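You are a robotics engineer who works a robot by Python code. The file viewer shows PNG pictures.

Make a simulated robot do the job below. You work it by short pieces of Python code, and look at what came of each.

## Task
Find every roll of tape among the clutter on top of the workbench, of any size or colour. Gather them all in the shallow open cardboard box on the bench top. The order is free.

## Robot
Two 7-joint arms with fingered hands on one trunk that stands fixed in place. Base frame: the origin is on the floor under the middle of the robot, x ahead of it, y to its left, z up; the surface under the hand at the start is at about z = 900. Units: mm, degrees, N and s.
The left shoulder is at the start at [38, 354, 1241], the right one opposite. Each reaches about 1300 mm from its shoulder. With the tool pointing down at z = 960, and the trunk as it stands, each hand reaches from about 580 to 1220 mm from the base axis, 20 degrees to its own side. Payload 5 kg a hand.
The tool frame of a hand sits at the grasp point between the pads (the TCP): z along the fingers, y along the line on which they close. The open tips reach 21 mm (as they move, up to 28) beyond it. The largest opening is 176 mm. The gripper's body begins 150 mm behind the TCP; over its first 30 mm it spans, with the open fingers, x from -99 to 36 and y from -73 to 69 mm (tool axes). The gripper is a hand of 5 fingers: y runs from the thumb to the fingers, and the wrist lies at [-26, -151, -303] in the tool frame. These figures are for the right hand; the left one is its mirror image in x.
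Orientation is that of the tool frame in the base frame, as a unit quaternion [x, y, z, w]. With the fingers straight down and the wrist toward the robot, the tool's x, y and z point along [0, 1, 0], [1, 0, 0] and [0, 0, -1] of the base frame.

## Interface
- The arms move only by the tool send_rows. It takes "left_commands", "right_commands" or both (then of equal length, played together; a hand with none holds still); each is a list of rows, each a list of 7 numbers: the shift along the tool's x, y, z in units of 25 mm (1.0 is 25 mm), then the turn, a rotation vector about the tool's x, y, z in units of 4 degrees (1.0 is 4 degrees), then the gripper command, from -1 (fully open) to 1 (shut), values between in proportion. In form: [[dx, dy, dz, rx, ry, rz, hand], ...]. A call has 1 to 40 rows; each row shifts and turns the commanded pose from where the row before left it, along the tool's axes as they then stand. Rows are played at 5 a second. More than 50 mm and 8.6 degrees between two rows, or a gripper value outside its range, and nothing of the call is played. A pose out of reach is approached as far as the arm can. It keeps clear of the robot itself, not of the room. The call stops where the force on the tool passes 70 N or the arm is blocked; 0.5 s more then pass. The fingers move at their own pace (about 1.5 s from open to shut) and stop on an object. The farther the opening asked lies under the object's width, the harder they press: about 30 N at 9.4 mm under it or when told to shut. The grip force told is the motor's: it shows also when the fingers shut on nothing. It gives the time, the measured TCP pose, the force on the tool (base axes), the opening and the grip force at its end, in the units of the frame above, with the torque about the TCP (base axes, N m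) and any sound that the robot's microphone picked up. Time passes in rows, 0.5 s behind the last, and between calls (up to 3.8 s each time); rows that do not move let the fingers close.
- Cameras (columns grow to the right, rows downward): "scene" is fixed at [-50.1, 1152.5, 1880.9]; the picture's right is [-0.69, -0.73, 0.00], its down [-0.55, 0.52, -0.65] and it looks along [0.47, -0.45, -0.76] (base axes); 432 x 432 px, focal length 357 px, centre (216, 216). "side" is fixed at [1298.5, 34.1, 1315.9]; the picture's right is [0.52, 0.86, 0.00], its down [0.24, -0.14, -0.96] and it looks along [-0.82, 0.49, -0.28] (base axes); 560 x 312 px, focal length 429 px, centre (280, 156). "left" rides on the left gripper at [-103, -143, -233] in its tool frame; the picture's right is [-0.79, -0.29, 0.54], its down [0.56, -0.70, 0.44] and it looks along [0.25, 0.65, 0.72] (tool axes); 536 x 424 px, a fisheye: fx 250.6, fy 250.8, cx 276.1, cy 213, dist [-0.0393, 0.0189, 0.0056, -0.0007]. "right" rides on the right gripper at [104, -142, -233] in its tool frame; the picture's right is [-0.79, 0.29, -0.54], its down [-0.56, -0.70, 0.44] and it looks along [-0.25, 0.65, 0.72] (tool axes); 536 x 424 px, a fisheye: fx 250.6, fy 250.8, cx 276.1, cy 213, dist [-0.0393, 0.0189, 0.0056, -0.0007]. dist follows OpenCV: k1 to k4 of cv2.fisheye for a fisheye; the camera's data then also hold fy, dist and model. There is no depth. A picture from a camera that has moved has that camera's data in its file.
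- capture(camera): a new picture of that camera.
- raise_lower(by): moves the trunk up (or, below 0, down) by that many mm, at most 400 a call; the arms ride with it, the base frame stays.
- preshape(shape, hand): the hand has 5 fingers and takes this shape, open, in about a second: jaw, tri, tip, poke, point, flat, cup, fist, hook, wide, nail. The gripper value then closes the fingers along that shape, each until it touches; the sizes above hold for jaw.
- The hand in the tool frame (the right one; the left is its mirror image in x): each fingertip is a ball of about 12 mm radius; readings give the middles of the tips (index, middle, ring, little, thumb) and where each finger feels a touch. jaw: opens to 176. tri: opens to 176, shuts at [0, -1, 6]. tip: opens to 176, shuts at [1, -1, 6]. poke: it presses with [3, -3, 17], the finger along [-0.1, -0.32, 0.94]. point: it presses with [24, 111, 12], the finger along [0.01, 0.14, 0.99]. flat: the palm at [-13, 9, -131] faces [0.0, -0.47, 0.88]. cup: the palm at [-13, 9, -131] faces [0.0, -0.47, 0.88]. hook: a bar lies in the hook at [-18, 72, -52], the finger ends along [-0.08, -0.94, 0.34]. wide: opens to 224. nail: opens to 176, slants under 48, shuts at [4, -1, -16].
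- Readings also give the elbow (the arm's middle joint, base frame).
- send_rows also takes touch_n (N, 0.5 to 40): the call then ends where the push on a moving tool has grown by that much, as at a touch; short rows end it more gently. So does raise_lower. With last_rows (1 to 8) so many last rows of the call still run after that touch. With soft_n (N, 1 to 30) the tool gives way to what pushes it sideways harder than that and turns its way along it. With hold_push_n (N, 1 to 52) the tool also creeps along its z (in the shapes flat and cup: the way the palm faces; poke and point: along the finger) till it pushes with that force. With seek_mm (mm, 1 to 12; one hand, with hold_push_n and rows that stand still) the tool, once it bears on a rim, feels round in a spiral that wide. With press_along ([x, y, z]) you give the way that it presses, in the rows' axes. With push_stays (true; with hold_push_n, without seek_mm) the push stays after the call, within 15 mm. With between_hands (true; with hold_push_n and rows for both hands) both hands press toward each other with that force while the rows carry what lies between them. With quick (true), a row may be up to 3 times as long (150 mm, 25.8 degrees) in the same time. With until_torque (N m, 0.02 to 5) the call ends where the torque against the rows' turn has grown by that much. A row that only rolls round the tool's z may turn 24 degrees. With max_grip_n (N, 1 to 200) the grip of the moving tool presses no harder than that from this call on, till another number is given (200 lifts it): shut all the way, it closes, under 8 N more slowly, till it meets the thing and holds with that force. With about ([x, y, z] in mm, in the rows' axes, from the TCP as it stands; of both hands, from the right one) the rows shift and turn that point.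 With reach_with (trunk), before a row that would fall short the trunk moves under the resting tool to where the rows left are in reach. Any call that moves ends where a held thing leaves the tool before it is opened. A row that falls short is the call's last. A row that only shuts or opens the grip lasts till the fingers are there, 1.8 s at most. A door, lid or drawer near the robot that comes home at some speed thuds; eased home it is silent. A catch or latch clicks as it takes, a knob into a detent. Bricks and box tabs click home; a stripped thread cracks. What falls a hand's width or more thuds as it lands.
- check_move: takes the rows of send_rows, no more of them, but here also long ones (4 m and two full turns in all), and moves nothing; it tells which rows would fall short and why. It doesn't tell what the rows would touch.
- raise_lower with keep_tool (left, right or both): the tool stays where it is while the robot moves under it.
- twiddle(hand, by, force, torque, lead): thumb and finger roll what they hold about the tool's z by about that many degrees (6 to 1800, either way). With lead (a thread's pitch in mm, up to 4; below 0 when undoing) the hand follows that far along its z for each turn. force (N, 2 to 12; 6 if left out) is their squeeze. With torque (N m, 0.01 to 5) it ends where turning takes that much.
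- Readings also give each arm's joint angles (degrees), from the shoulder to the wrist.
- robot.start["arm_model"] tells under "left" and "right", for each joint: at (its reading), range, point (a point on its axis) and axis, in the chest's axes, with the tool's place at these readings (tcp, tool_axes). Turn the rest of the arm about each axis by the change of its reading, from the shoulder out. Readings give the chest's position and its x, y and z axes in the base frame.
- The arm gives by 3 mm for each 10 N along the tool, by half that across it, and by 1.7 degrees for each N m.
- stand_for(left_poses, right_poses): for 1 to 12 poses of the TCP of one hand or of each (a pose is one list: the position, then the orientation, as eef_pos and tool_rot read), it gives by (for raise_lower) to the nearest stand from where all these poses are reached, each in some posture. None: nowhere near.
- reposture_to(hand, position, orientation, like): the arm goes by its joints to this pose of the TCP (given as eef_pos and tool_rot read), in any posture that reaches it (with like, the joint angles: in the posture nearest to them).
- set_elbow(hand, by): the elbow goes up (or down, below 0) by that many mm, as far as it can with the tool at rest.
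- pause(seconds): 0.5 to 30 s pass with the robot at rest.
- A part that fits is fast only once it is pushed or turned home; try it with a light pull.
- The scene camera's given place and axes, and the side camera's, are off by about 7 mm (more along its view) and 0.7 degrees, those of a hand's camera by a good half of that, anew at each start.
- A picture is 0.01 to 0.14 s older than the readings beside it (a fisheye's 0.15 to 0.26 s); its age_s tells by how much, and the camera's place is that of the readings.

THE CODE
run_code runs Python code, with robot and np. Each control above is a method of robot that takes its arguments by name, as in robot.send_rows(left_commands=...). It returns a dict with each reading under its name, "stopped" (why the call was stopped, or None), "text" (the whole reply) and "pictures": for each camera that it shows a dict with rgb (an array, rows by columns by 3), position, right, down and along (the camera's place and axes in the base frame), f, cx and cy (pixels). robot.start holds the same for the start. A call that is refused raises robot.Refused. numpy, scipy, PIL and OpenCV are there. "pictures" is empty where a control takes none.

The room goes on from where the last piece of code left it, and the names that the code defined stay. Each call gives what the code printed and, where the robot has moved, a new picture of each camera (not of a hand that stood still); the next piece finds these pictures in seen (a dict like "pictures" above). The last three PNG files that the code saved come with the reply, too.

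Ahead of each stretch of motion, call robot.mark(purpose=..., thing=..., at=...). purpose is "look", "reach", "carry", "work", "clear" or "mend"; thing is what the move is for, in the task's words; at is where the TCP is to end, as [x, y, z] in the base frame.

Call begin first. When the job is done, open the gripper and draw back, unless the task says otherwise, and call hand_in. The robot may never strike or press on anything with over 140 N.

Request:
begin()

```text
The code runs in /workdir/runs/start0.
t: 0.0
left_eef_pos: [592.9, 700.1, 1226.5]
left_tool_rot: [0.709, 0.705, 0.001, -0.001]
left_ft_force: [0.1, -0.6, 0.1]
left_moment: [-0.03, 0.04, 0.01]
left_grip_width: 176.0
left_grasp_force: 0.0
left_shape: jaw
left_fingertips: [[-10.6, 99.9, 5.9], [18.8, 100.0, 6.4], [48.0, 100.9, -0.6], [74.9, 97.3, -31.8], [0.3, -100.2, 4.4]]
left_joint angles: [35.8, 93.0, 3.5, 110.4, 91.9, -86.6, 20.3]
left_elbow: [53.8, 852.8, 1286.2]
right_eef_pos: [654.7, 104.4, 1315.0]
right_tool_rot: [0.707, 0.708, 0.0, -0.001]
right_ft_force: [-0.1, 0.5, -1.1]
right_moment: [0.0, 0.0, -0.02]
right_grip_width: 175.6
right_grasp_force: 0.1
right_shape: jaw
right_fingertips: [[10.8, 100.3, 4.9], [-18.7, 99.9, 7.1], [-48.3, 101.5, 0.7], [-75.9, 98.1, -31.5], [0.1, -101.2, 4.1]]
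right_joint angles: [125.7, 6.0, -79.1, 90.6, -96.0, 100.3, -96.5]
right_elbow: [462.7, -370.4, 1509.9]
trunk travel left (down, up): [-400.0, 401.0]
chest position: [35.8, 0.3, 1241.3]
chest axes: [[0.9964, -0.0001, -0.0844], [0.0001, 1.0, -0.0002], [0.0844, 0.0002, 0.9964]]
at 0 s; pictures: scene, right, left, side
```

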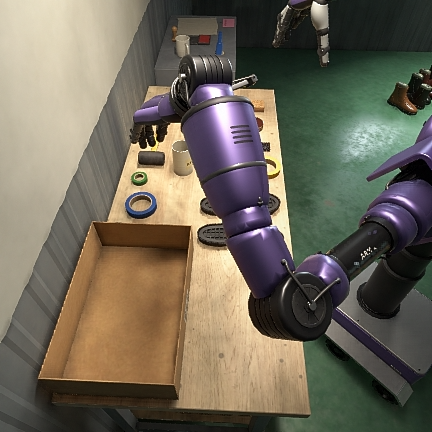

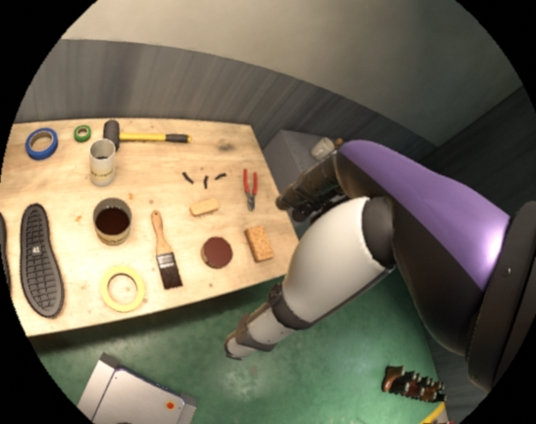

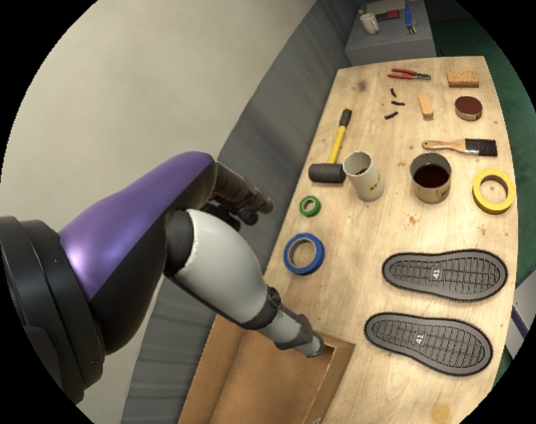

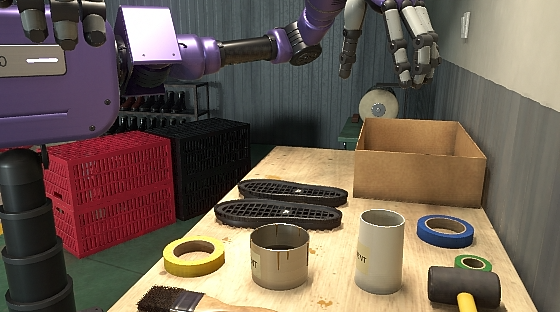

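```python
import cv2
from PIL import Image
print(robot.start.keys())
P=robot.start['pictures']
for k,v in P.items():
    print(k,{a:(b if a!='rgb' else b.shape) for a,b in v.items()})
def up(rgb,name,s=2.5,box=None):
    if box is not None:
        rgb=rgb[box[1]:box[3],box[0]:box[2]]
    im=cv2.resize(np.ascontiguousarray(rgb),None,fx=s,fy=s,interpolation=cv2.INTER_CUBIC)
    Image.fromarray(im).save(name)
up(P['left']['rgb'],'l.png',4,(270,30,536,424))
up(P['right']['rgb'],'r.png',4,(0,100,320,350))
up(P['side']['rgb'],'s.png',3)
print(robot.start['arm_model'])
```

```text
dict_keys(['stopped', 'text', 't', 'left_eef_pos', 'left_tool_rot', 'left_ft_force', 'left_moment', 'left_grip_width', 'left_grasp_force', 'left_shape', 'left_fingertips', 'left_joint angles', 'left_elbow', 'right_eef_pos', 'right_tool_rot', 'right_ft_force', 'right_moment', 'right_grip_width', 'right_grasp_force', 'right_shape', 'right_fingertips', 'right_joint angles', 'right_elbow', 'trunk travel left (down, up)', 'chest position', 'chest axes', 'pictures', 'arm_model'])
scene {'position': array([ -50.1, 1152.5, 1880.9]), 'right': array([-0.6882, -0.7256,  0.    ]), 'down': array([-0.5505,  0.5221, -0.6515]), 'along': array([ 0.4727, -0.4483, -0.7587]), 'f': 356.6, 'cx': 216.0, 'cy': 216.0, 'age_s': 0.077, 'rgb': (432, 432, 3)}
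right {'position': array([ 512. ,  207.5, 1548. ]), 'right': array([ 0.287 , -0.7905,  0.5411]), 'down': array([-0.702 , -0.5579, -0.4427]), 'along': array([ 0.6518, -0.2527, -0.715 ]), 'f': 250.6, 'cx': 276.1, 'cy': 213.0, 'fy': 250.8, 'dist': array([-0.0393,  0.0189,  0.0056, -0.0007]), 'model': 'fisheye', 'age_s': 0.22, 'rgb': (424, 536, 3)}
left {'position': array([ 450.6,  596.6, 1459.7]), 'right': array([-0.2904, -0.788 , -0.5429]), 'down': array([-0.7009,  0.5614, -0.4399]), 'along': array([ 0.6514,  0.2527, -0.7154]), 'f': 250.6, 'cx': 276.1, 'cy': 213.0, 'fy': 250.8, 'dist': array([-0.0393,  0.0189,  0.0056, -0.0007]), 'model': 'fisheye', 'age_s': 0.209, 'rgb': (424, 536, 3)}
side {'position': array([1298.5,   34.1, 1315.9]), 'right': array([0.5151, 0.8572, 0.    ]), 'down': array([ 0.2374, -0.1426, -0.9609]), 'along': array([-0.8236,  0.4949, -0.2769]), 'f': 428.6, 'cx': 280.0, 'cy': 156.0, 'age_s': 0.084, 'rgb': (312, 560, 3)}
{'left': {'at': [35.82, 93.03, 3.51, 110.41, 91.9, -86.6, 20.3], 'range': [[-66.0, 170.0], [-23.0, 147.0], [-147.0, 147.0], [2.0, 144.0], [-164.0, 164.0], [-115.0, 115.0], [-172.0, 172.0]], 'point': [[2.2, 268.1, -0.5], [2.2, 353.9, -0.5], [-2.5, 503.4, 5.9], [14.6, 852.3, 44.5], [130.5, 834.8, 141.1], [358.4, 724.7, 325.8], [395.7, 724.7, 285.4]], 'axis': [[0.0, -1.0, -0.0002], [0.8024, -0.0001, 0.5968], [0.0316, -0.9986, -0.0427], [0.644, 0.053, -0.7632], [-0.7274, 0.3515, -0.5894], [-0.2582, -0.9359, -0.2394], [-0.6779, -0.0011, 0.7352]], 'slides': [False, False, False, False, False, False, False], 'tcp': [538.3, 699.1, 39.4], 'tool_axes': [[0.0033, 1.0, 0.0045], [0.9951, -0.0037, 0.0989], [0.0989, 0.0041, -0.9951]]}, 'right': {'at': [125.73, 5.96, -79.09, 90.59, -96.04, 100.33, -96.49], 'range': [[-66.0, 170.0], [-23.0, 147.0], [-147.0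, 147.0], [2.0, 144.0], [-164.0, 164.0], [-115.0, 115.0], [-172.0, 172.0]], 'point': [[2.3, -268.6, -0.6], [2.3, -354.4, -0.6], [121.9, -369.9, 88.1], [400.0, -370.4, 302.9], [423.6, -229.6, 355.2], [411.3, 76.7, 420.0], [448.5, 76.6, 379.5]], 'axis': [[0.0, -1.0, -0.0002], [0.5955, 0.0002, -0.8033], [0.799, -0.1039, 0.5923], [-0.6006, -0.1884, 0.7771], [-0.0391, 0.9776, 0.2068], [-0.731, 0.1131, -0.673], [0.6773, -0.0006, -0.7358]], 'slides': [False, False, False, False, False, False, False], 'tcp': [591.0, 102.7, 133.6], 'tool_axes': [[0.0005, 1.0, -0.0004], [0.9952, -0.0004, 0.0981], [0.0981, -0.0005, -0.9952]]}}
at 0 s; pictures: l.png, r.png, s.png
```

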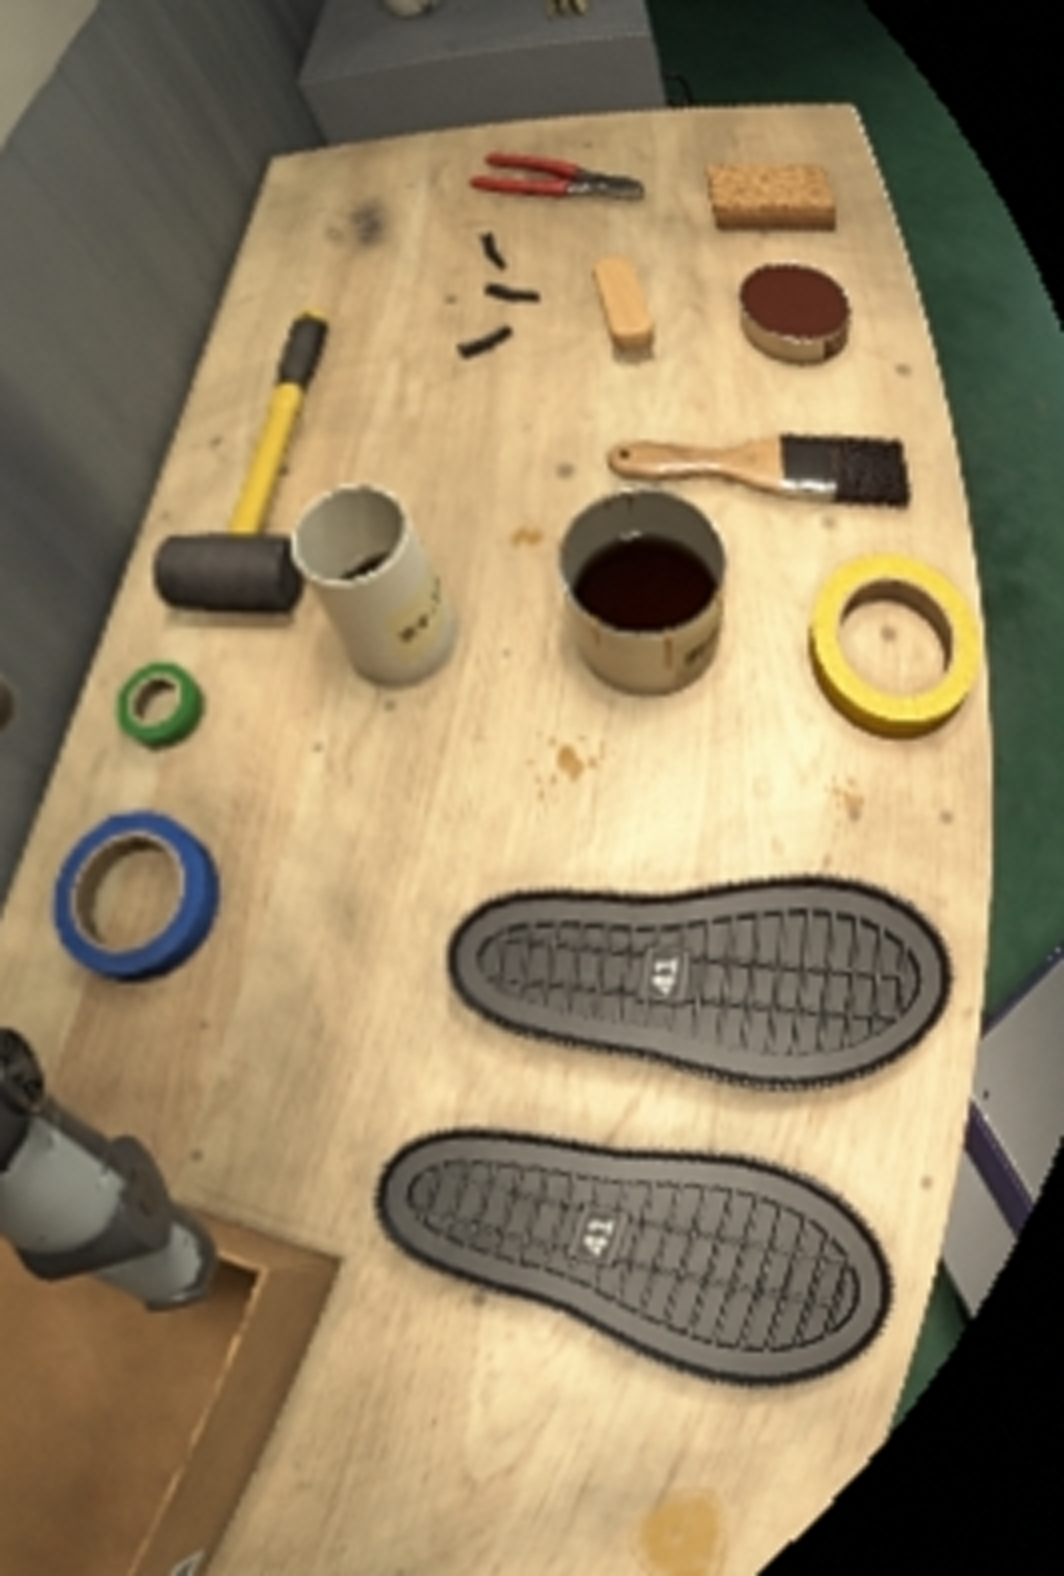

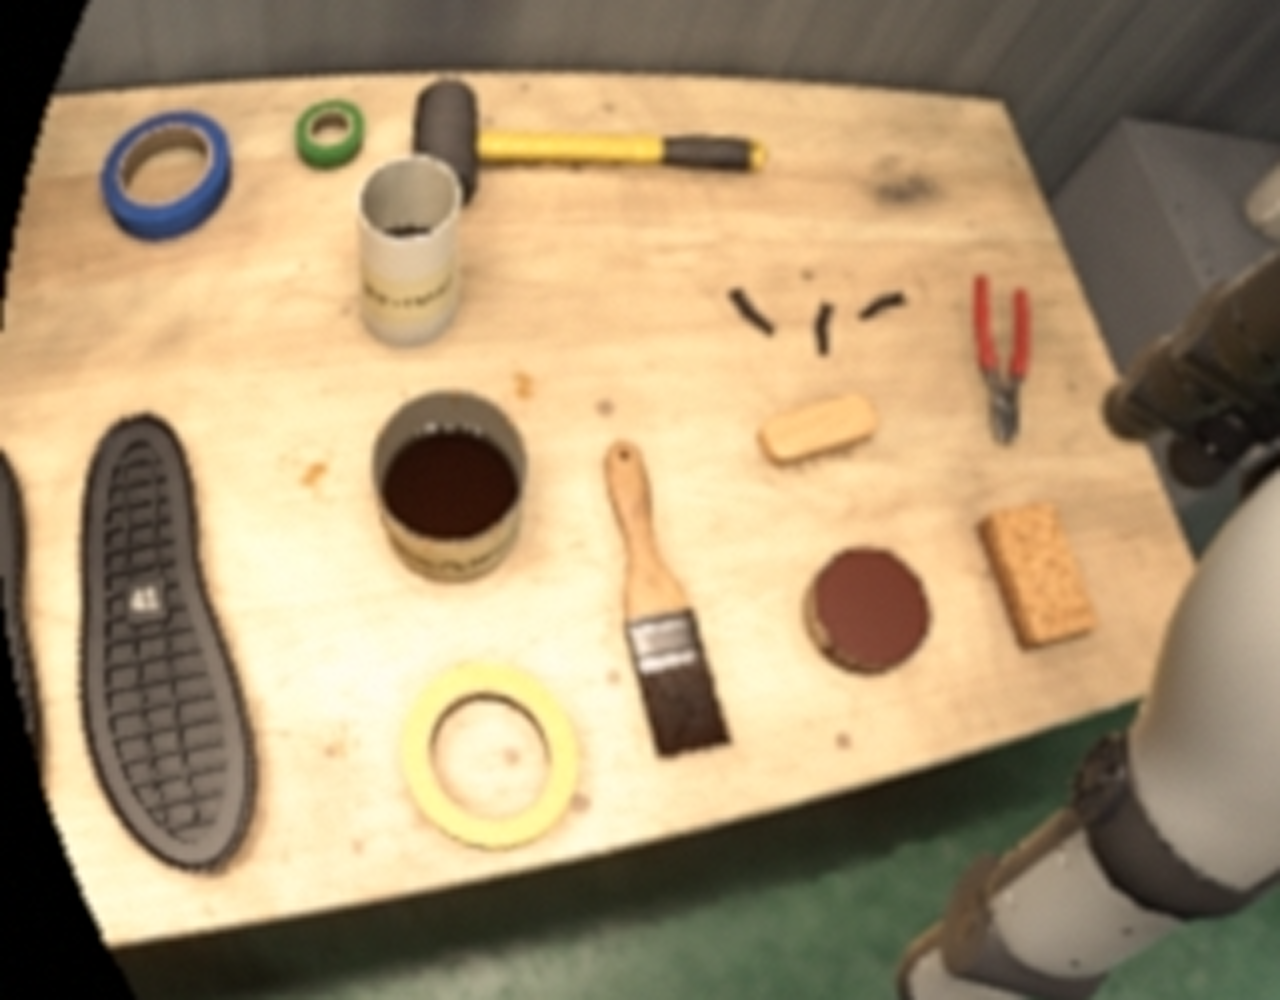

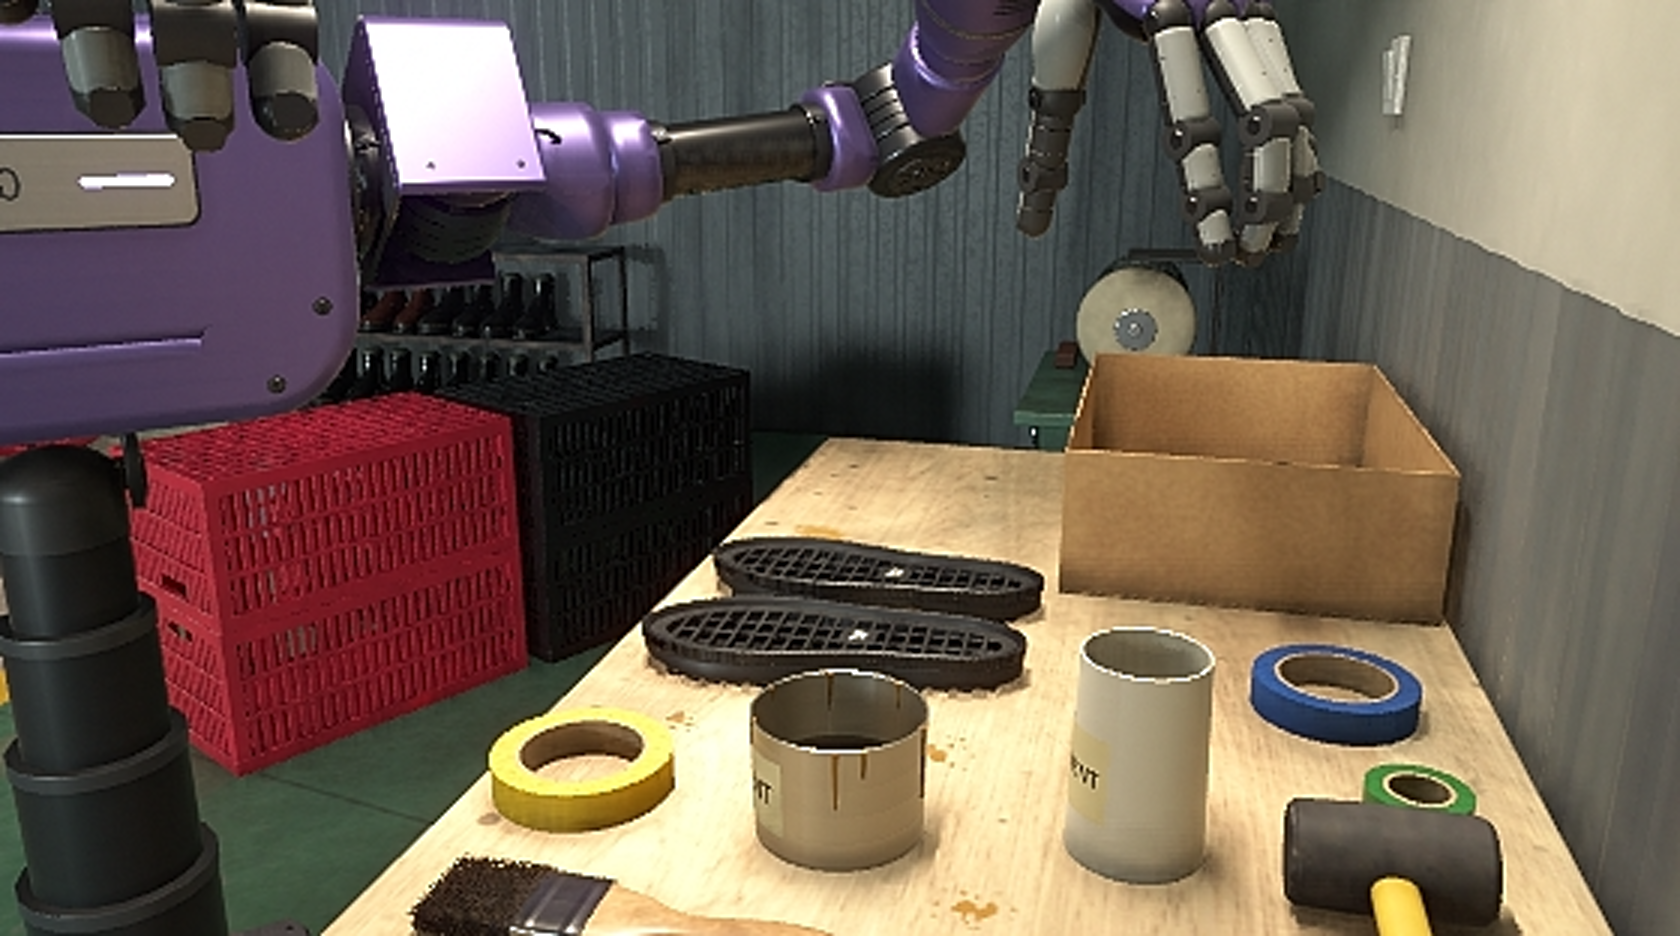

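```python
from scipy.spatial.transform import Rotation as Rot
from scipy.optimize import least_squares
def proj(c,X):
    X=np.asarray(X,float); d=X-c['position']
    x=d@c['right']; y=d@c['down']; z=d@c['along']
    if c.get('model')=='fisheye':
        r=np.hypot(x,y)+1e-9; th=np.arctan2(r,z); k=c['dist']
        td=th*(1+k[0]*th**2+k[1]*th**4+k[2]*th**6+k[3]*th**8)
        return np.stack([c['cx']+c['f']*td*x/r,c['cy']+c['fy']*td*y/r],-1)
    return np.stack([c['cx']+c['f']*x/z,c['cy']+c['f']*y/z],-1)
def ray(c,uv):
    u,v=uv
    if c.get('model')=='fisheye':
        x=(u-c['cx'])/c['f']; y=(v-c['cy'])/c['fy']; td=np.hypot(x,y); th=td; k=c['dist']
        for i in range(30):
            th=td/(1+k[0]*th**2+k[1]*th**4+k[2]*th**6+k[3]*th**8)
        d=np.sin(th)*(x*c['right']+y*c['down'])/td+np.cos(th)*c['along']
    else:
        d=(u-c['cx'])/c['f']*c['right']+(v-c['cy'])/c['f']*c['down']+c['along']
    return d/np.linalg.norm(d)
def onz(c,uv,z):
    d=ray(c,uv); return c['position']+d*(z-c['position'][2])/d[2]
def tri(obs):
    A=np.zeros((3,3));b=np.zeros(3)
    for c,uv in obs:
        d=ray(c,uv);M=np.eye(3)-np.outer(d,d);A+=M;b+=M@c['position']
    X=np.linalg.solve(A,b)
    return X,[np.round(proj(c,X)-uv,1) for c,uv in obs]
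def ortho(c,z,xr=(200,1400),yr=(-500,1300),s=0.8,grid=100):
    xs=np.arange(xr[1],xr[0],-1/s); ys=np.arange(yr[1],yr[0],-1/s)
    X,Y=np.meshgrid(xs,ys,indexing='ij')
    uv=proj(c,np.stack([X,Y,np.full_like(X,z)],-1)).astype(np.float32)
    im=cv2.remap(c['rgb'],uv[...,0]-0.5,uv[...,1]-0.5,cv2.INTER_CUBIC)
    for x in range(int(np.ceil(xr[0]/grid)*grid),xr[1],grid):
        r=int((xr[1]-x)*s); cv2.line(im,(0,r),(im.shape[1],r),(0,255,255),1); cv2.putText(im,str(x),(2,r-2),0,0.45,(255,0,0),1)
    for y in range(int(np.ceil(yr[0]/grid)*grid),yr[1],grid):
        r=int((yr[1]-y)*s); cv2.line(im,(r,0),(r,im.shape[0]),(0,255,255),1); cv2.putText(im,str(y),(r+2,12),0,0.45,(255,0,0),1)
    return im
for k in ['left','right','scene']:
    Image.fromarray(ortho(P[k],900)).save(k+'_o.png')
```

```text
at 0 s; pictures: left_o.png, right_o.png, scene_o.png
```

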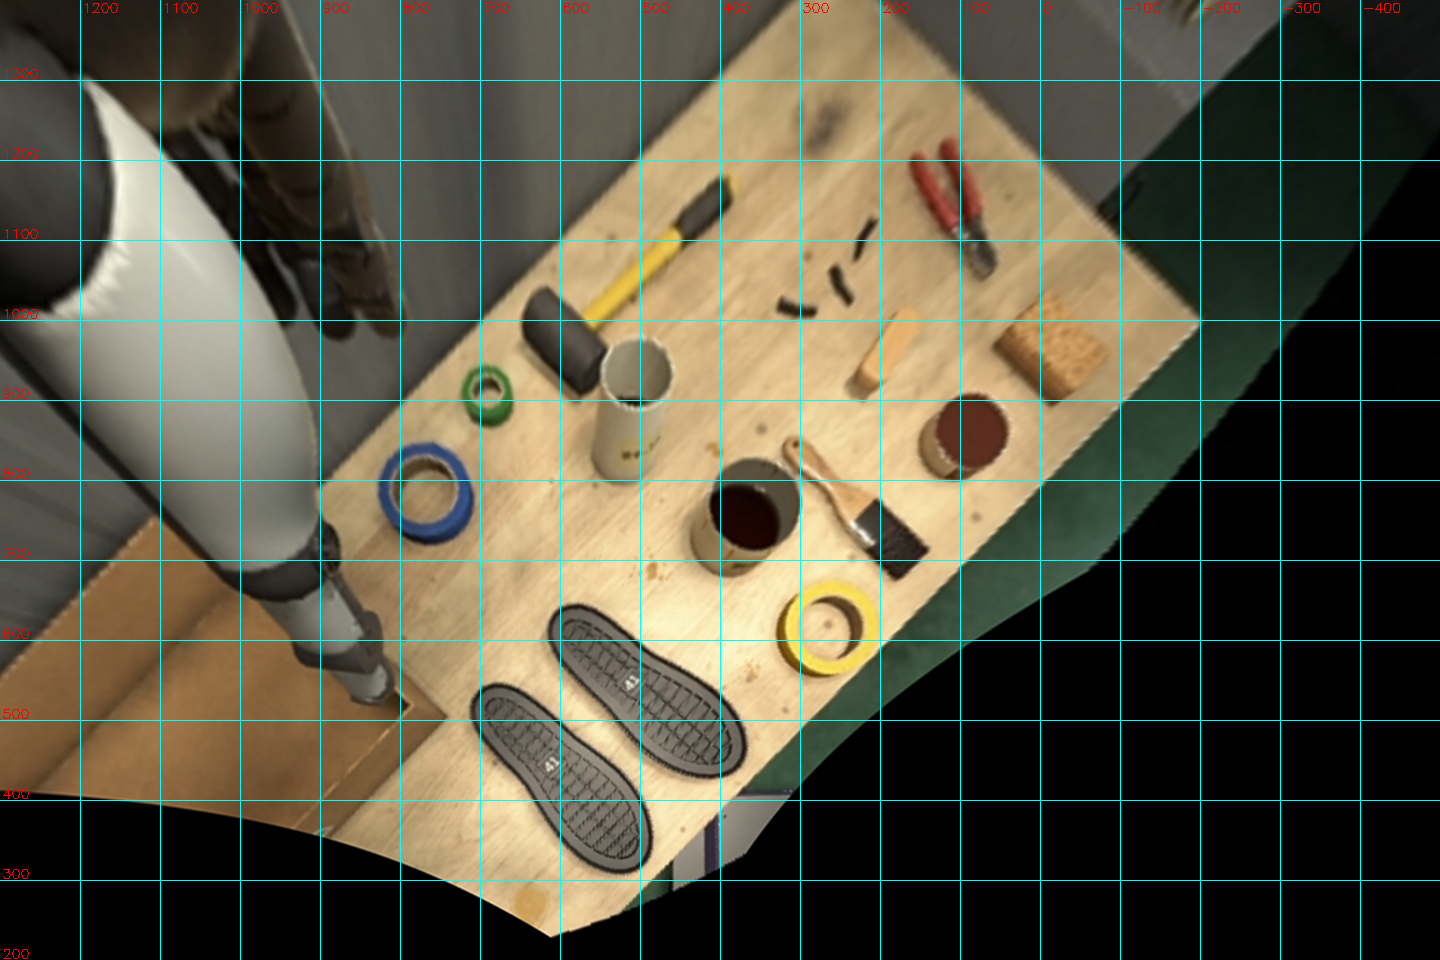

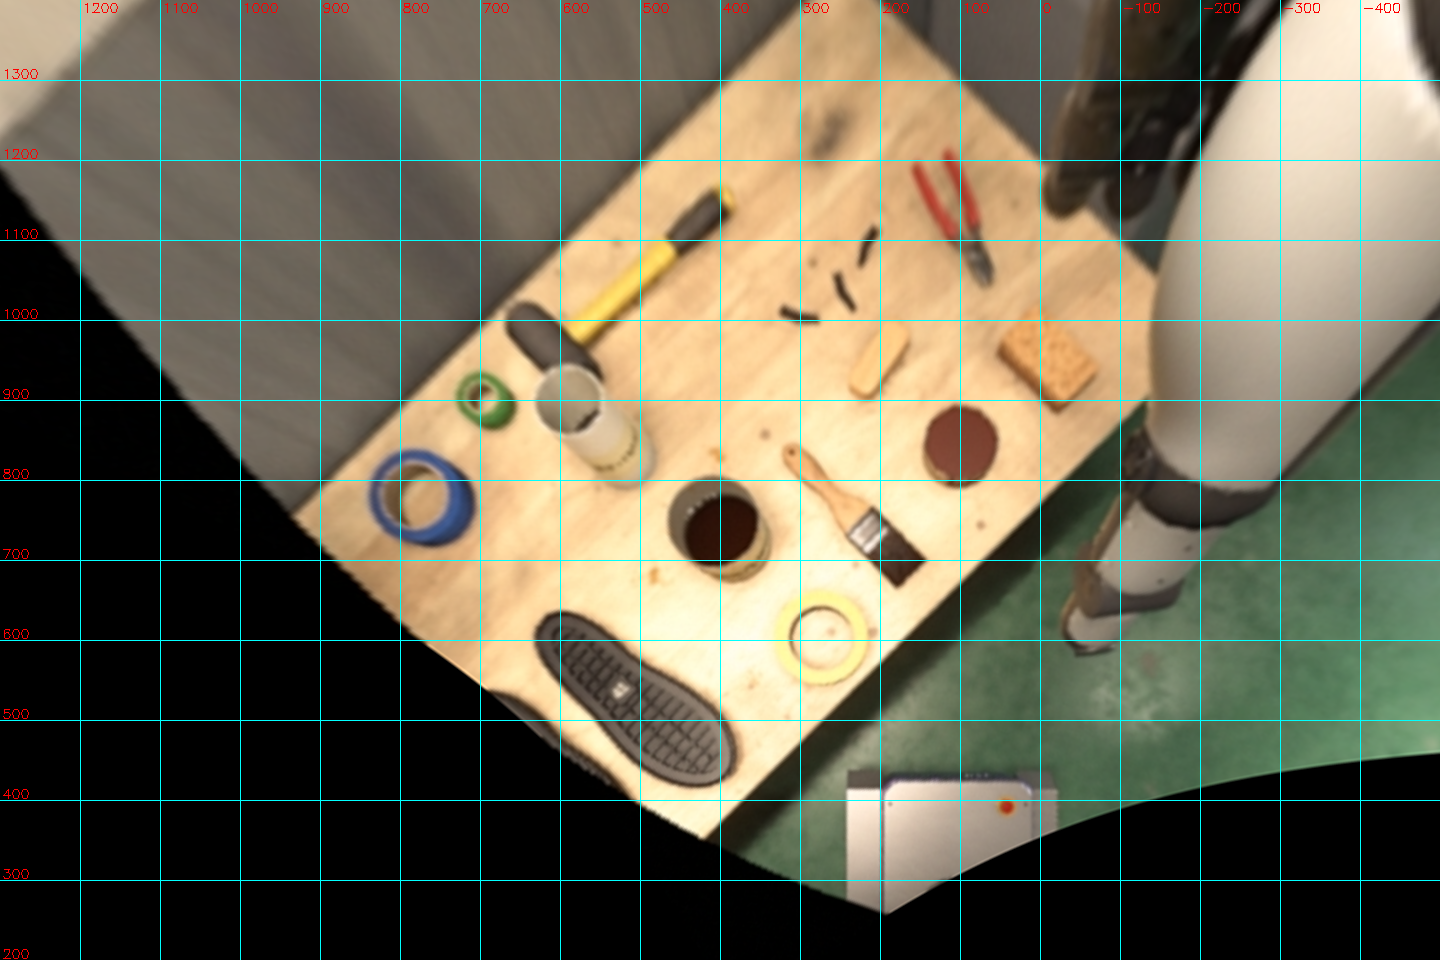

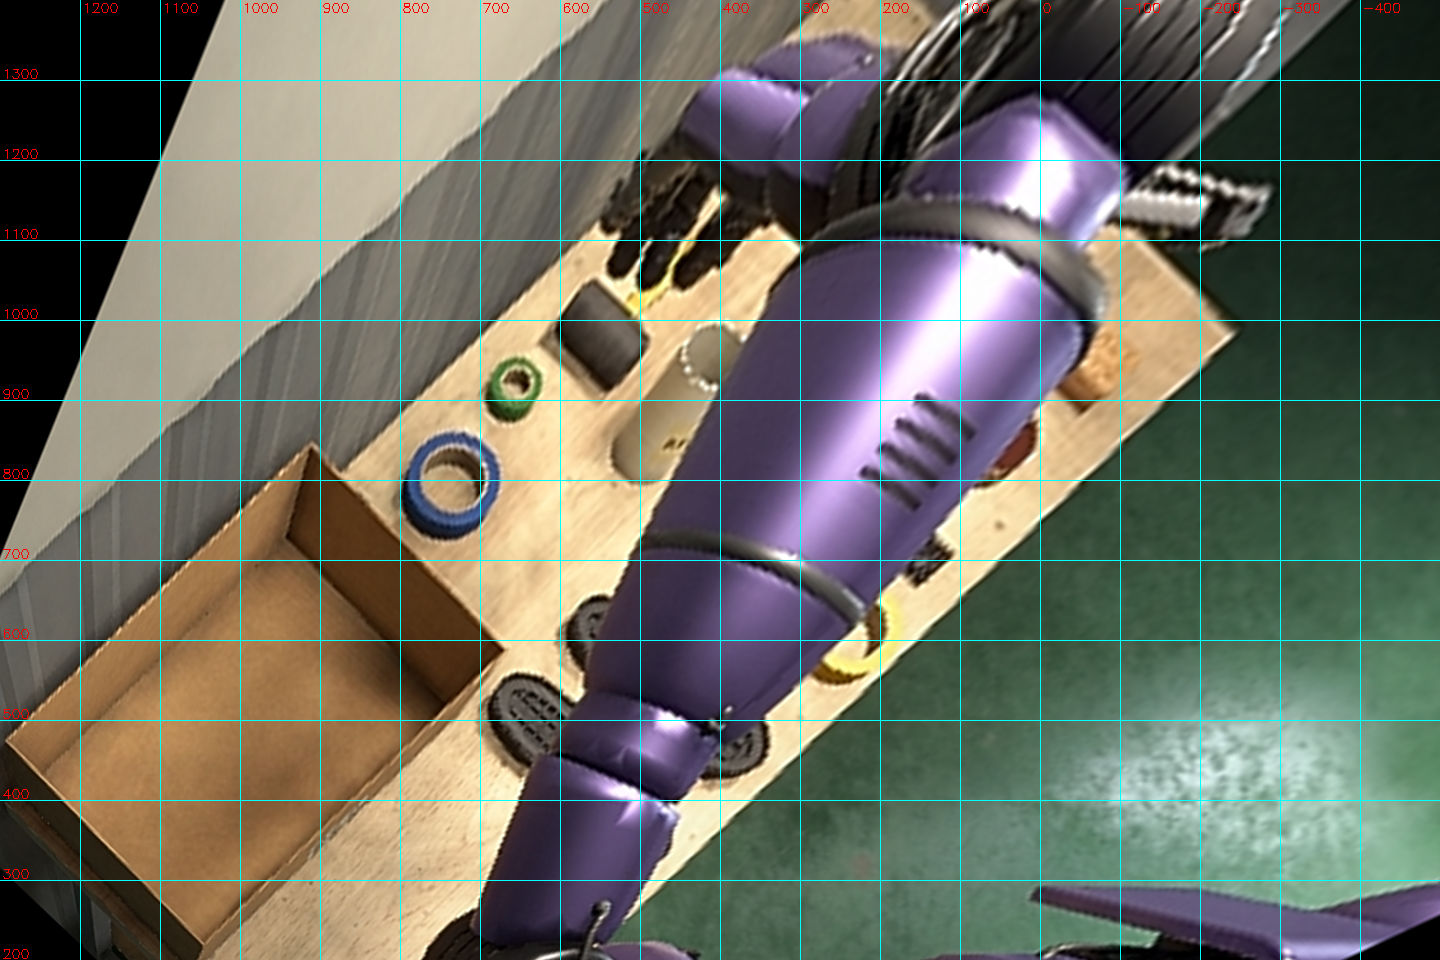

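```python
def crop(c,box,s=8,step=10):
    im=cv2.resize(np.ascontiguousarray(c['rgb'][box[1]:box[3],box[0]:box[2]]),None,fx=s,fy=s,interpolation=cv2.INTER_CUBIC)
    for u in range(int(np.ceil(box[0]/step)*step),box[2],step):
        x=int((u-box[0])*s); cv2.line(im,(x,0),(x,8),(0,255,255),1); cv2.putText(im,str(u),(x+1,20),0,0.4,(0,255,255),1)
    for v in range(int(np.ceil(box[1]/step)*step),box[3],step):
        y=int((v-box[1])*s); cv2.line(im,(0,y),(8,y),(0,255,255),1); cv2.putText(im,str(v),(10,y+4),0,0.4,(0,255,255),1)
    return im
Image.fromarray(crop(P['left'],(270,140,530,290),6)).save('a.png')
Image.fromarray(crop(P['right'],(10,110,190,330),6)).save('b.png')
Image.fromarray(crop(P['scene'],(20,130,320,430),4,20)).save('c.png')
```

```text
at 0 s; pictures: a.png, b.png, c.png
```

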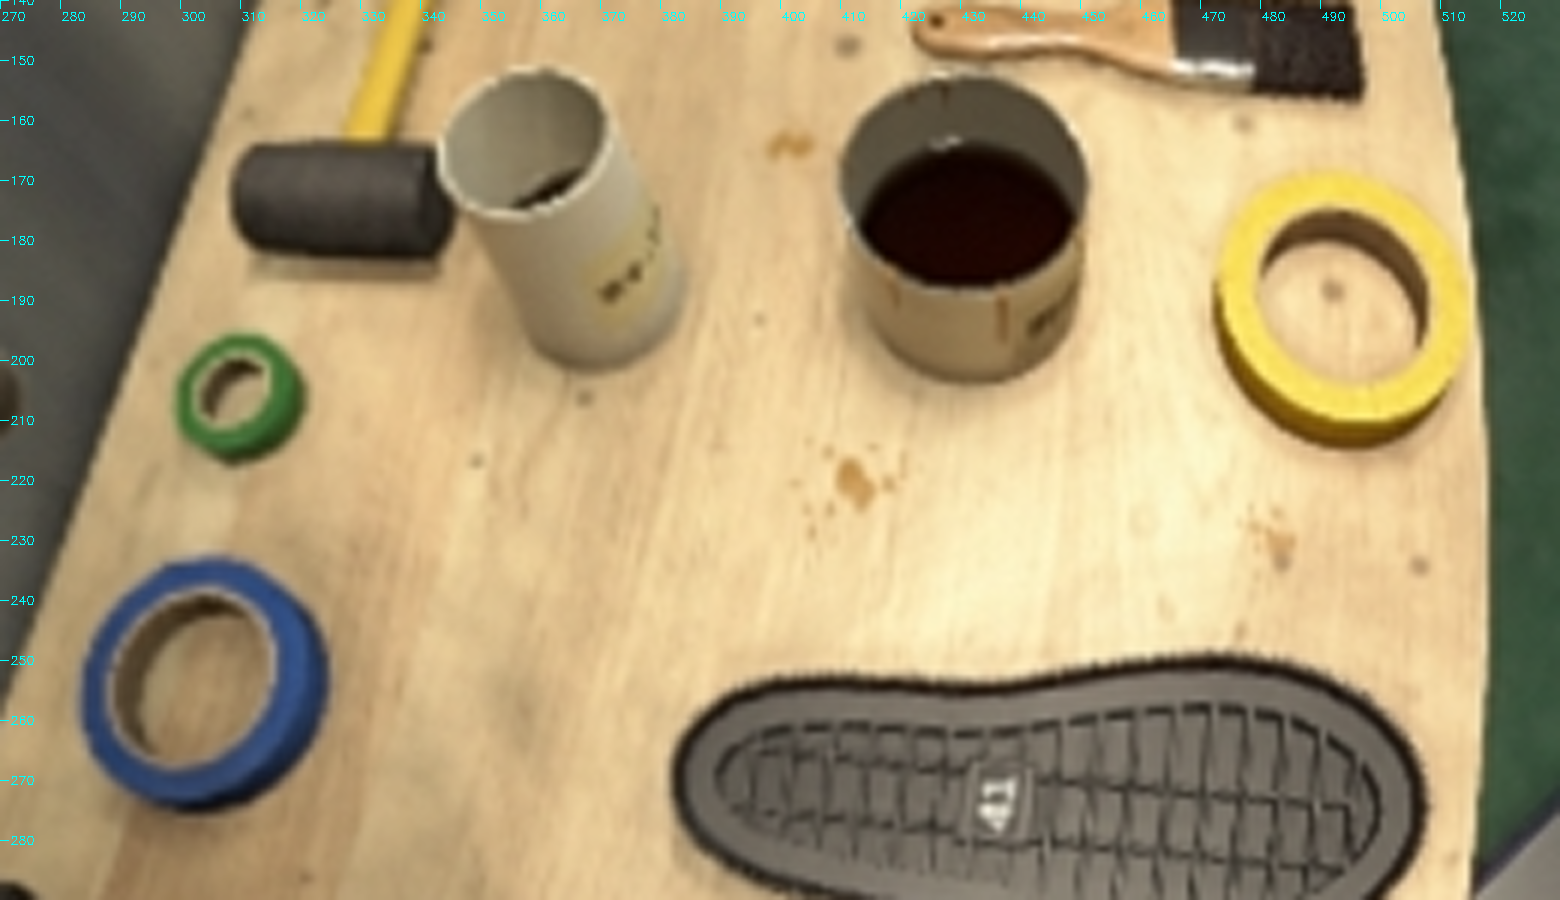

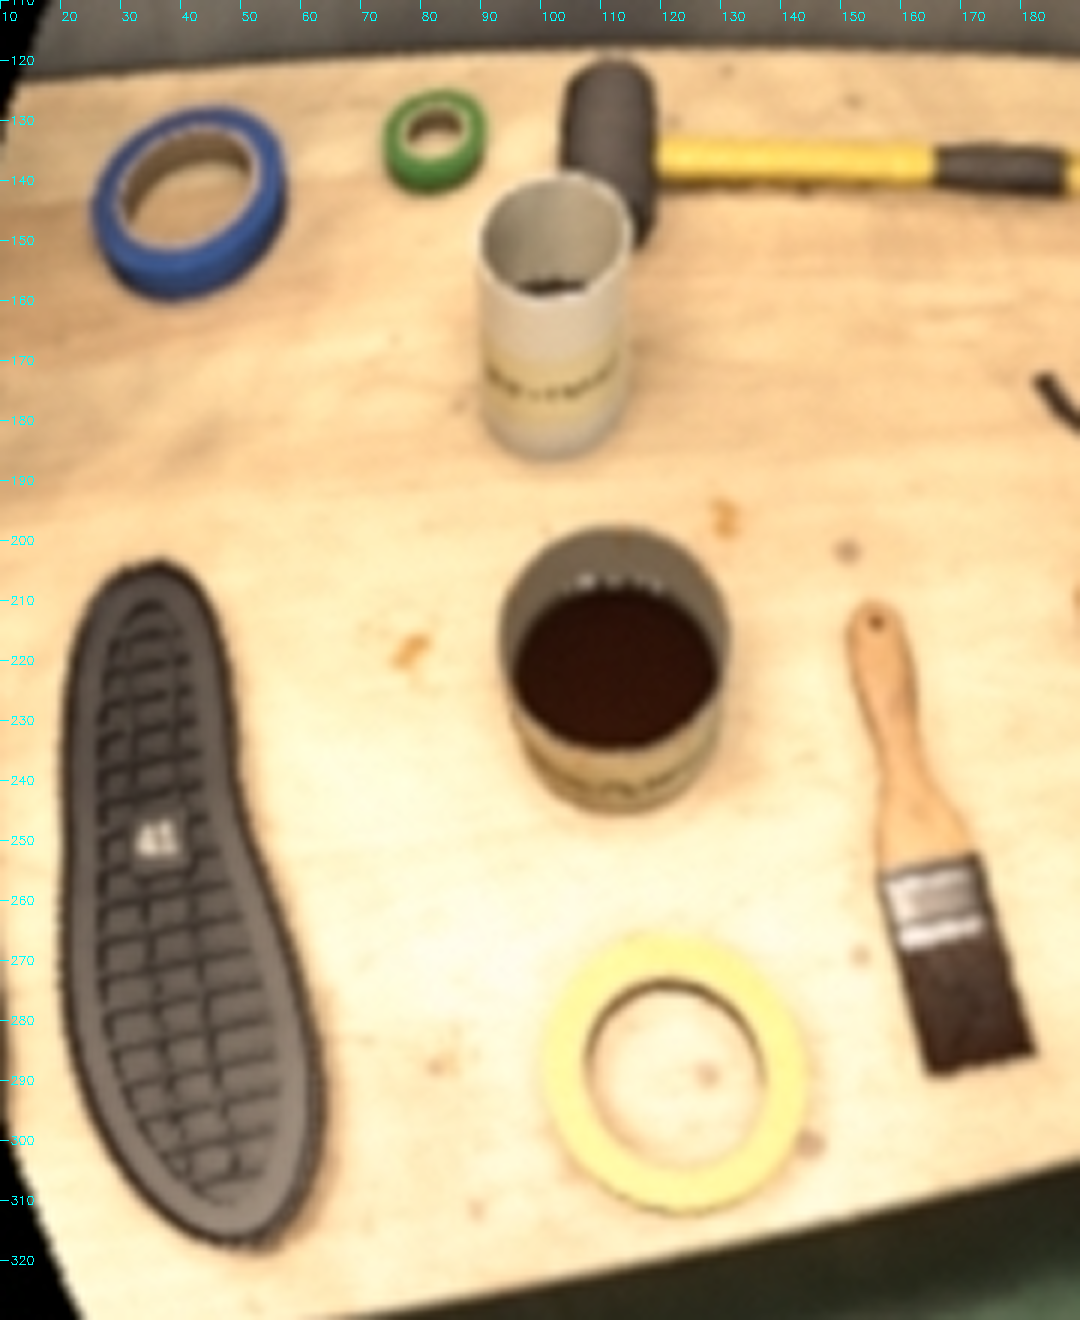

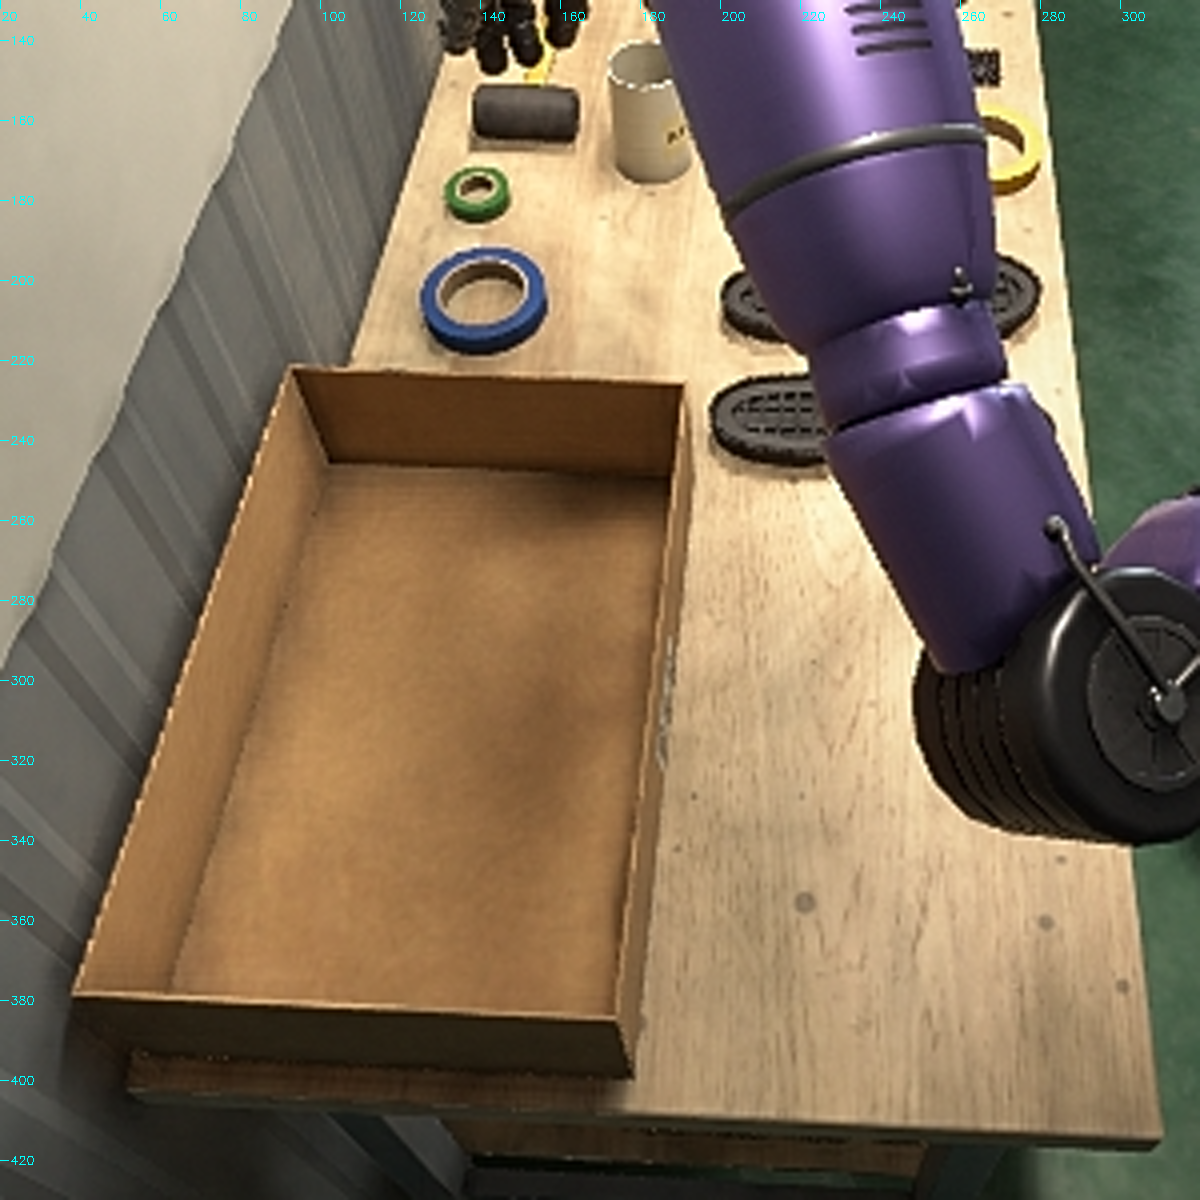

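```python
obs={
'green':{'left':(309.2,205.2),'right':(82.5,131.5),'side':(473.7,263),'scene':(139.2,176.8)},
'blue':{'left':(302.2,253.3),'right':(41.3,141.2),'side':(445.3,225.3),'scene':(140.8,202.8)},
'yellow':{'left':(493.8,189.7),'right':(122.8,288.7),'side':(194,248)},
'k1':{'left':(492.2,188.3),'right':(128.2,289)},
'k2':{'left':(411.3,147.7),'right':(151.3,201.8)},
'k3':{'left':(477.3,160.5),'right':(153.3,269.3)},
'k4':{'left':(401.7,164.3),'right':(130.8,196.3),'side':(324.3,303)},
'k5':{'left':(412.2,220.3),'right':(78.2,218.7),'side':(312.3,250.7)},
'k6':{'left':(483.3,230.8),'right':(83,287.2),'side':(226,239)},
'k7':{'left':(506.5,234.2),'right':(89.5,311.7)},
'brush':{'left':(426.2,143.3),'right':(156,213.7)},
'41':{'left':(436.2,273.8),'right':(36,249.7),'side':(286,211.7)},
'tall':{'left':(357.5,164),'right':(102.7,149.2),'side':(382.3,218),'scene':(181.2,146)},
'short':{'left':(430.7,170.5),'right':(112.5,216.3),'side':(280,237.3)},
'bNL':{'side':(355.3,150),'scene':(191.5,226),'left':(270+265/4,30+1270/4)},
'bNR':{'side':(486.7,158),'scene':(92.2,221.8)},
'bFL':{'side':(366,117.7),'scene':(174.2,384.5)},
'bFR':{'side':(458.3,121.3),'scene':(38.2,378.2)},
'k8':{'side':(353.3,197.3),'left':(270+340/4,30+1257/4)},
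'k9':{'side':(275.7,146),'scene':(310.5,414.2)},
'k10':{'left':(270+272/4,30+157/4),'right':(1004/4,100+100/4)},
}
names=list(obs); cams=['left','right','side','scene']
def adj(c,p):
    c=dict(c); R=Rot.from_rotvec(np.radians(p[3:]))
    c['position']=c['position']+p[:3]
    for a in ['right','down','along']: c[a]=R.apply(c[a])
    return c
X0=np.array([tri([(P[k],uv) for k,uv in obs[n].items()])[0] for n in names])
def res(v):
    cp=v[:24].reshape(4,6); zt=v[24]; X=v[25:].reshape(-1,3); r=[]
    C={k:adj(P[k],cp[i]) for i,k in enumerate(cams)}
    for n,x in zip(names,X):
        for k,uv in obs[n].items(): r+=list((proj(C[k],x)-uv)/0.5)
        if n[0]=='k': r.append((x[2]-zt)/0.5)
    for i,k in enumerate(cams):
        s=0.6 if k in('left','right') else 1
        r+=list(cp[i,:3]/(5*s))+list(cp[i,3:]/(0.5*s))
    r.append((zt-900)/3)
    return np.array(r)
sol=least_squares(res,np.r_[np.zeros(24),900,X0.ravel()],loss='soft_l1')
cp=sol.x[:24].reshape(4,6); print(cp.round(2),sol.x[24],sol.cost)
XX=dict(zip(names,sol.x[25:].reshape(-1,3)))
C={k:adj(P[k],cp[i]) for i,k in enumerate(cams)}
for n,x0 in zip(names,X0): print(n,XX[n].round(1),x0.round(1),[ (proj(C[k],XX[n])-uv).round(1).tolist() for k,uv in obs[n].items()])
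```

```text
[[-3.25 -1.08  5.13  0.05  0.21 -0.55]
 [ 0.74  0.1  -1.99 -0.08 -0.08 -0.04]
 [ 2.18  2.73 -7.92  0.14  0.26 -0.08]
 [ 2.35  0.14  1.29  0.05  0.65  0.91]] 900.1440655728849 17.981639813799397
green [894.5 683.7 917.5] [890.5 678.6 926.9] [[-0.1, -0.1], [-0.0, 0.2], [-0.0, -0.0], [-0.1, 0.1]]
blue [772.1 760.  923. ] [769.6 753.8 931.8] [[-0.1, -0.3], [-0.3, -0.2], [-0.2, 0.2], [0.0, 0.1]]
yellow [600.1 272.2 925.5] [602.1 272.4 927.2] [[0.6, -0.6], [-1.2, -0.1], [0.1, 0.3]]
k1 [612.8 260.1 900.1] [616.4 262.5 897. ] [[0.0, -0.0], [-0.0, -0.0]]
k2 [858.7 342.9 900.2] [863.7 346.6 895.6] [[-0.0, 0.1], [0.1, -0.0]]
k3 [696.2 230.1 900.2] [700.1 232.8 897.3] [[-0.0, 0.2], [0.2, -0.0]]
k4 [832.7 401.3 900.2] [831.7 403.6 902.8] [[0.3, 0.1], [0.3, 0.3], [0.4, -0.1]]
k5 [682.9 482.5 900.2] [681.9 483.  903.1] [[-0.0, 0.3], [0.2, -0.6], [-0.3, 0.0]]
k6 [548.5 358.6 900.2] [549.2 359.2 903.4] [[-0.1, 0.8], [1.0, -0.3], [-0.2, -0.2]]
k7 [505.6 315.2 900.1] [508.5 317.4 898.8] [[0.1, -0.0], [-0.0, -0.0]]
brush [828.1 307.4 916.6] [833.5 310.7 911.3] [[0.0, 0.0], [0.0, -0.0]]
41 [538.4 512.4 923.4] [538.7 512.  926.8] [[-0.0, -0.0], [0.0, 0.2], [0.1, -0.1]]
tall [ 829.4  517.9 1017.5] [ 825.2  515.  1025.4] [[-0.0, -0.6], [-0.3, 0.3], [0.1, 0.0], [-0.0, 0.2]]
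short [723.1 384.6 971.5] [722.4 385.8 974.2] [[-0.4, -0.1], [-0.1, 0.1], [-0.2, 0.0]]
bNL [ 500.5  742.3 1027. ] [ 501.4  736.1 1032.5] [[0.1, 0.1], [0.1, -0.1], [0.0, 0.1]]
bNR [ 718.3  958.9 1027.5] [ 722.9  945.3 1033.8] [[-0.0, 0.0], [-0.0, -0.0]]
bFL [ 178.9 1064.3 1026.8] [ 183.3 1058.3 1028.5] [[-0.7, 0.0], [-0.3, -0.0]]
bFR [ 395.6 1281.9 1028.3] [ 401.3 1271.5 1032.5] [[-0.0, 0.0], [-0.0, -0.0]]
k8 [502.8 741.4 900.1] [504.2 737.7 904. ] [[0.1, -0.0], [0.1, 0.0]]
k9 [-68.  845.4 900. ] [-66.5 840.7 897.4] [[0.6, -0.4], [0.3, -0.1]]
k10 [1450.3  244.4  900.2] [1470.8  248.3  889.3] [[-0.1, 0.2], [0.1, 0.1]]
at 0 s; pictures: none, as the robot has not moved
```

```python
U=np.array([1,1,0])/np.sqrt(2); V=np.array([-1,1,0])/np.sqrt(2); Z=np.array([0,0,1.])
B=np.stack([U,V,Z],1)
def b2w(p): return B@np.asarray(p,float)
def w2b(p): return B.T@np.asarray(p,float)
for n in names: print(n,w2b(XX[n]).round(1))
def orthob(c,z,ur,vr,s=3,grid=20):
    us=ur[1]-(np.arange(int((ur[1]-ur[0])*s))+.5)/s; vs=vr[1]-(np.arange(int((vr[1]-vr[0])*s))+.5)/s
    A,Bv=np.meshgrid(us,vs,indexing='ij')
    uv=proj(c,A[...,None]*U+Bv[...,None]*V+z*Z).astype(np.float32)
    im=cv2.remap(c['rgb'],uv[...,0]-0.5,uv[...,1]-0.5,cv2.INTER_CUBIC)
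    o=im.copy()
    for x in range(int(np.ceil(ur[0]/grid)*grid),ur[1],grid):
        r=int((ur[1]-x)*s); cv2.line(o,(0,r),(im.shape[1],r),(0,255,255),1); cv2.putText(im,str(x),(2,r-2),0,0.4,(255,0,0),1)
    for y in range(int(np.ceil(vr[0]/grid)*grid),vr[1],grid):
        r=int((vr[1]-y)*s); cv2.line(o,(r,0),(r,im.shape[0]),(0,255,255),1); cv2.putText(im,str(y),(r+2,12),0,0.4,(255,0,0),1)
    return cv2.addWeighted(im,0.7,o,0.3,0)
ims=[orthob(C[k],921,(980,1220),(-320,80),2) for k in cams]
Image.fromarray(np.vstack([np.hstack(ims[:2]),np.hstack(ims[2:])])).save('a.png')
ims=[orthob(C[k],925,(530,760),(-380,-100),2.5) for k in cams]
Image.fromarray(np.vstack([np.hstack(ims[:2]),np.hstack(ims[2:])])).save('b.png')
# wall: dado line seen by several cameras
def onu(c,uv,u):
    d=ray(c,uv); return w2b(c['position']+d*(u-c['position']@U)/(d@U))
for u in [1200,1220,1240,1260,1300]:
    print(u,[onu(C[k],uv,u)[1:].round().tolist() for k,uv in [('side',(1680/3,338/3)),('side',(1325/3,178/3)),('scene',(20,297)),('scene',(93,130)),('right',(100,41)),('right',(260,62))]])
```

```text
green [1116.  -149.1  917.5]
blue [1083.4   -8.6  923. ]
yellow [ 616.8 -231.8  925.5]
k1 [ 617.3 -249.4  900.1]
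k2 [ 849.7 -364.7  900.2]
k3 [ 654.9 -329.6  900.2]
k4 [ 872.5 -305.1  900.2]
k5 [ 824.  -141.7  900.2]
k6 [ 641.5 -134.3  900.2]
k7 [ 580.4 -134.6  900.1]
brush [ 802.9 -368.2  916.6]
41 [743.  -18.4 923.4]
tall [ 952.6 -220.3 1017.5]
short [ 783.2 -239.3  971.5]
bNL [ 878.8  171.  1027. ]
bNR [1186.   170.1 1027.5]
bFL [ 879.1  626.  1026.8]
bFR [1186.2  626.7 1028.3]
k8 [879.8 168.7 900.1]
k9 [549.7 645.9 900. ]
k10 [1198.3 -852.7  900.2]
1200 [[-176.0, 1196.0], [1405.0, 1191.0], [516.0, 1201.0], [-59.0, 1200.0], [-177.0, 1194.0], [-702.0, 1216.0]]
1220 [[-120.0, 1187.0], [1586.0, 1182.0], [500.0, 1169.0], [-102.0, 1168.0], [-176.0, 1184.0], [-716.0, 1207.0]]
1240 [[-63.0, 1178.0], [1767.0, 1173.0], [484.0, 1136.0], [-146.0, 1135.0], [-175.0, 1174.0], [-730.0, 1197.0]]
1260 [[-7.0, 1169.0], [1948.0, 1164.0], [468.0, 1104.0], [-189.0, 1102.0], [-174.0, 1163.0], [-744.0, 1188.0]]
1300 [[106.0, 1152.0], [2309.0, 1146.0], [436.0, 1039.0], [-276.0, 1037.0], [-171.0, 1143.0], [-772.0, 1169.0]]
at 0 s; pictures: a.png, b.png
```

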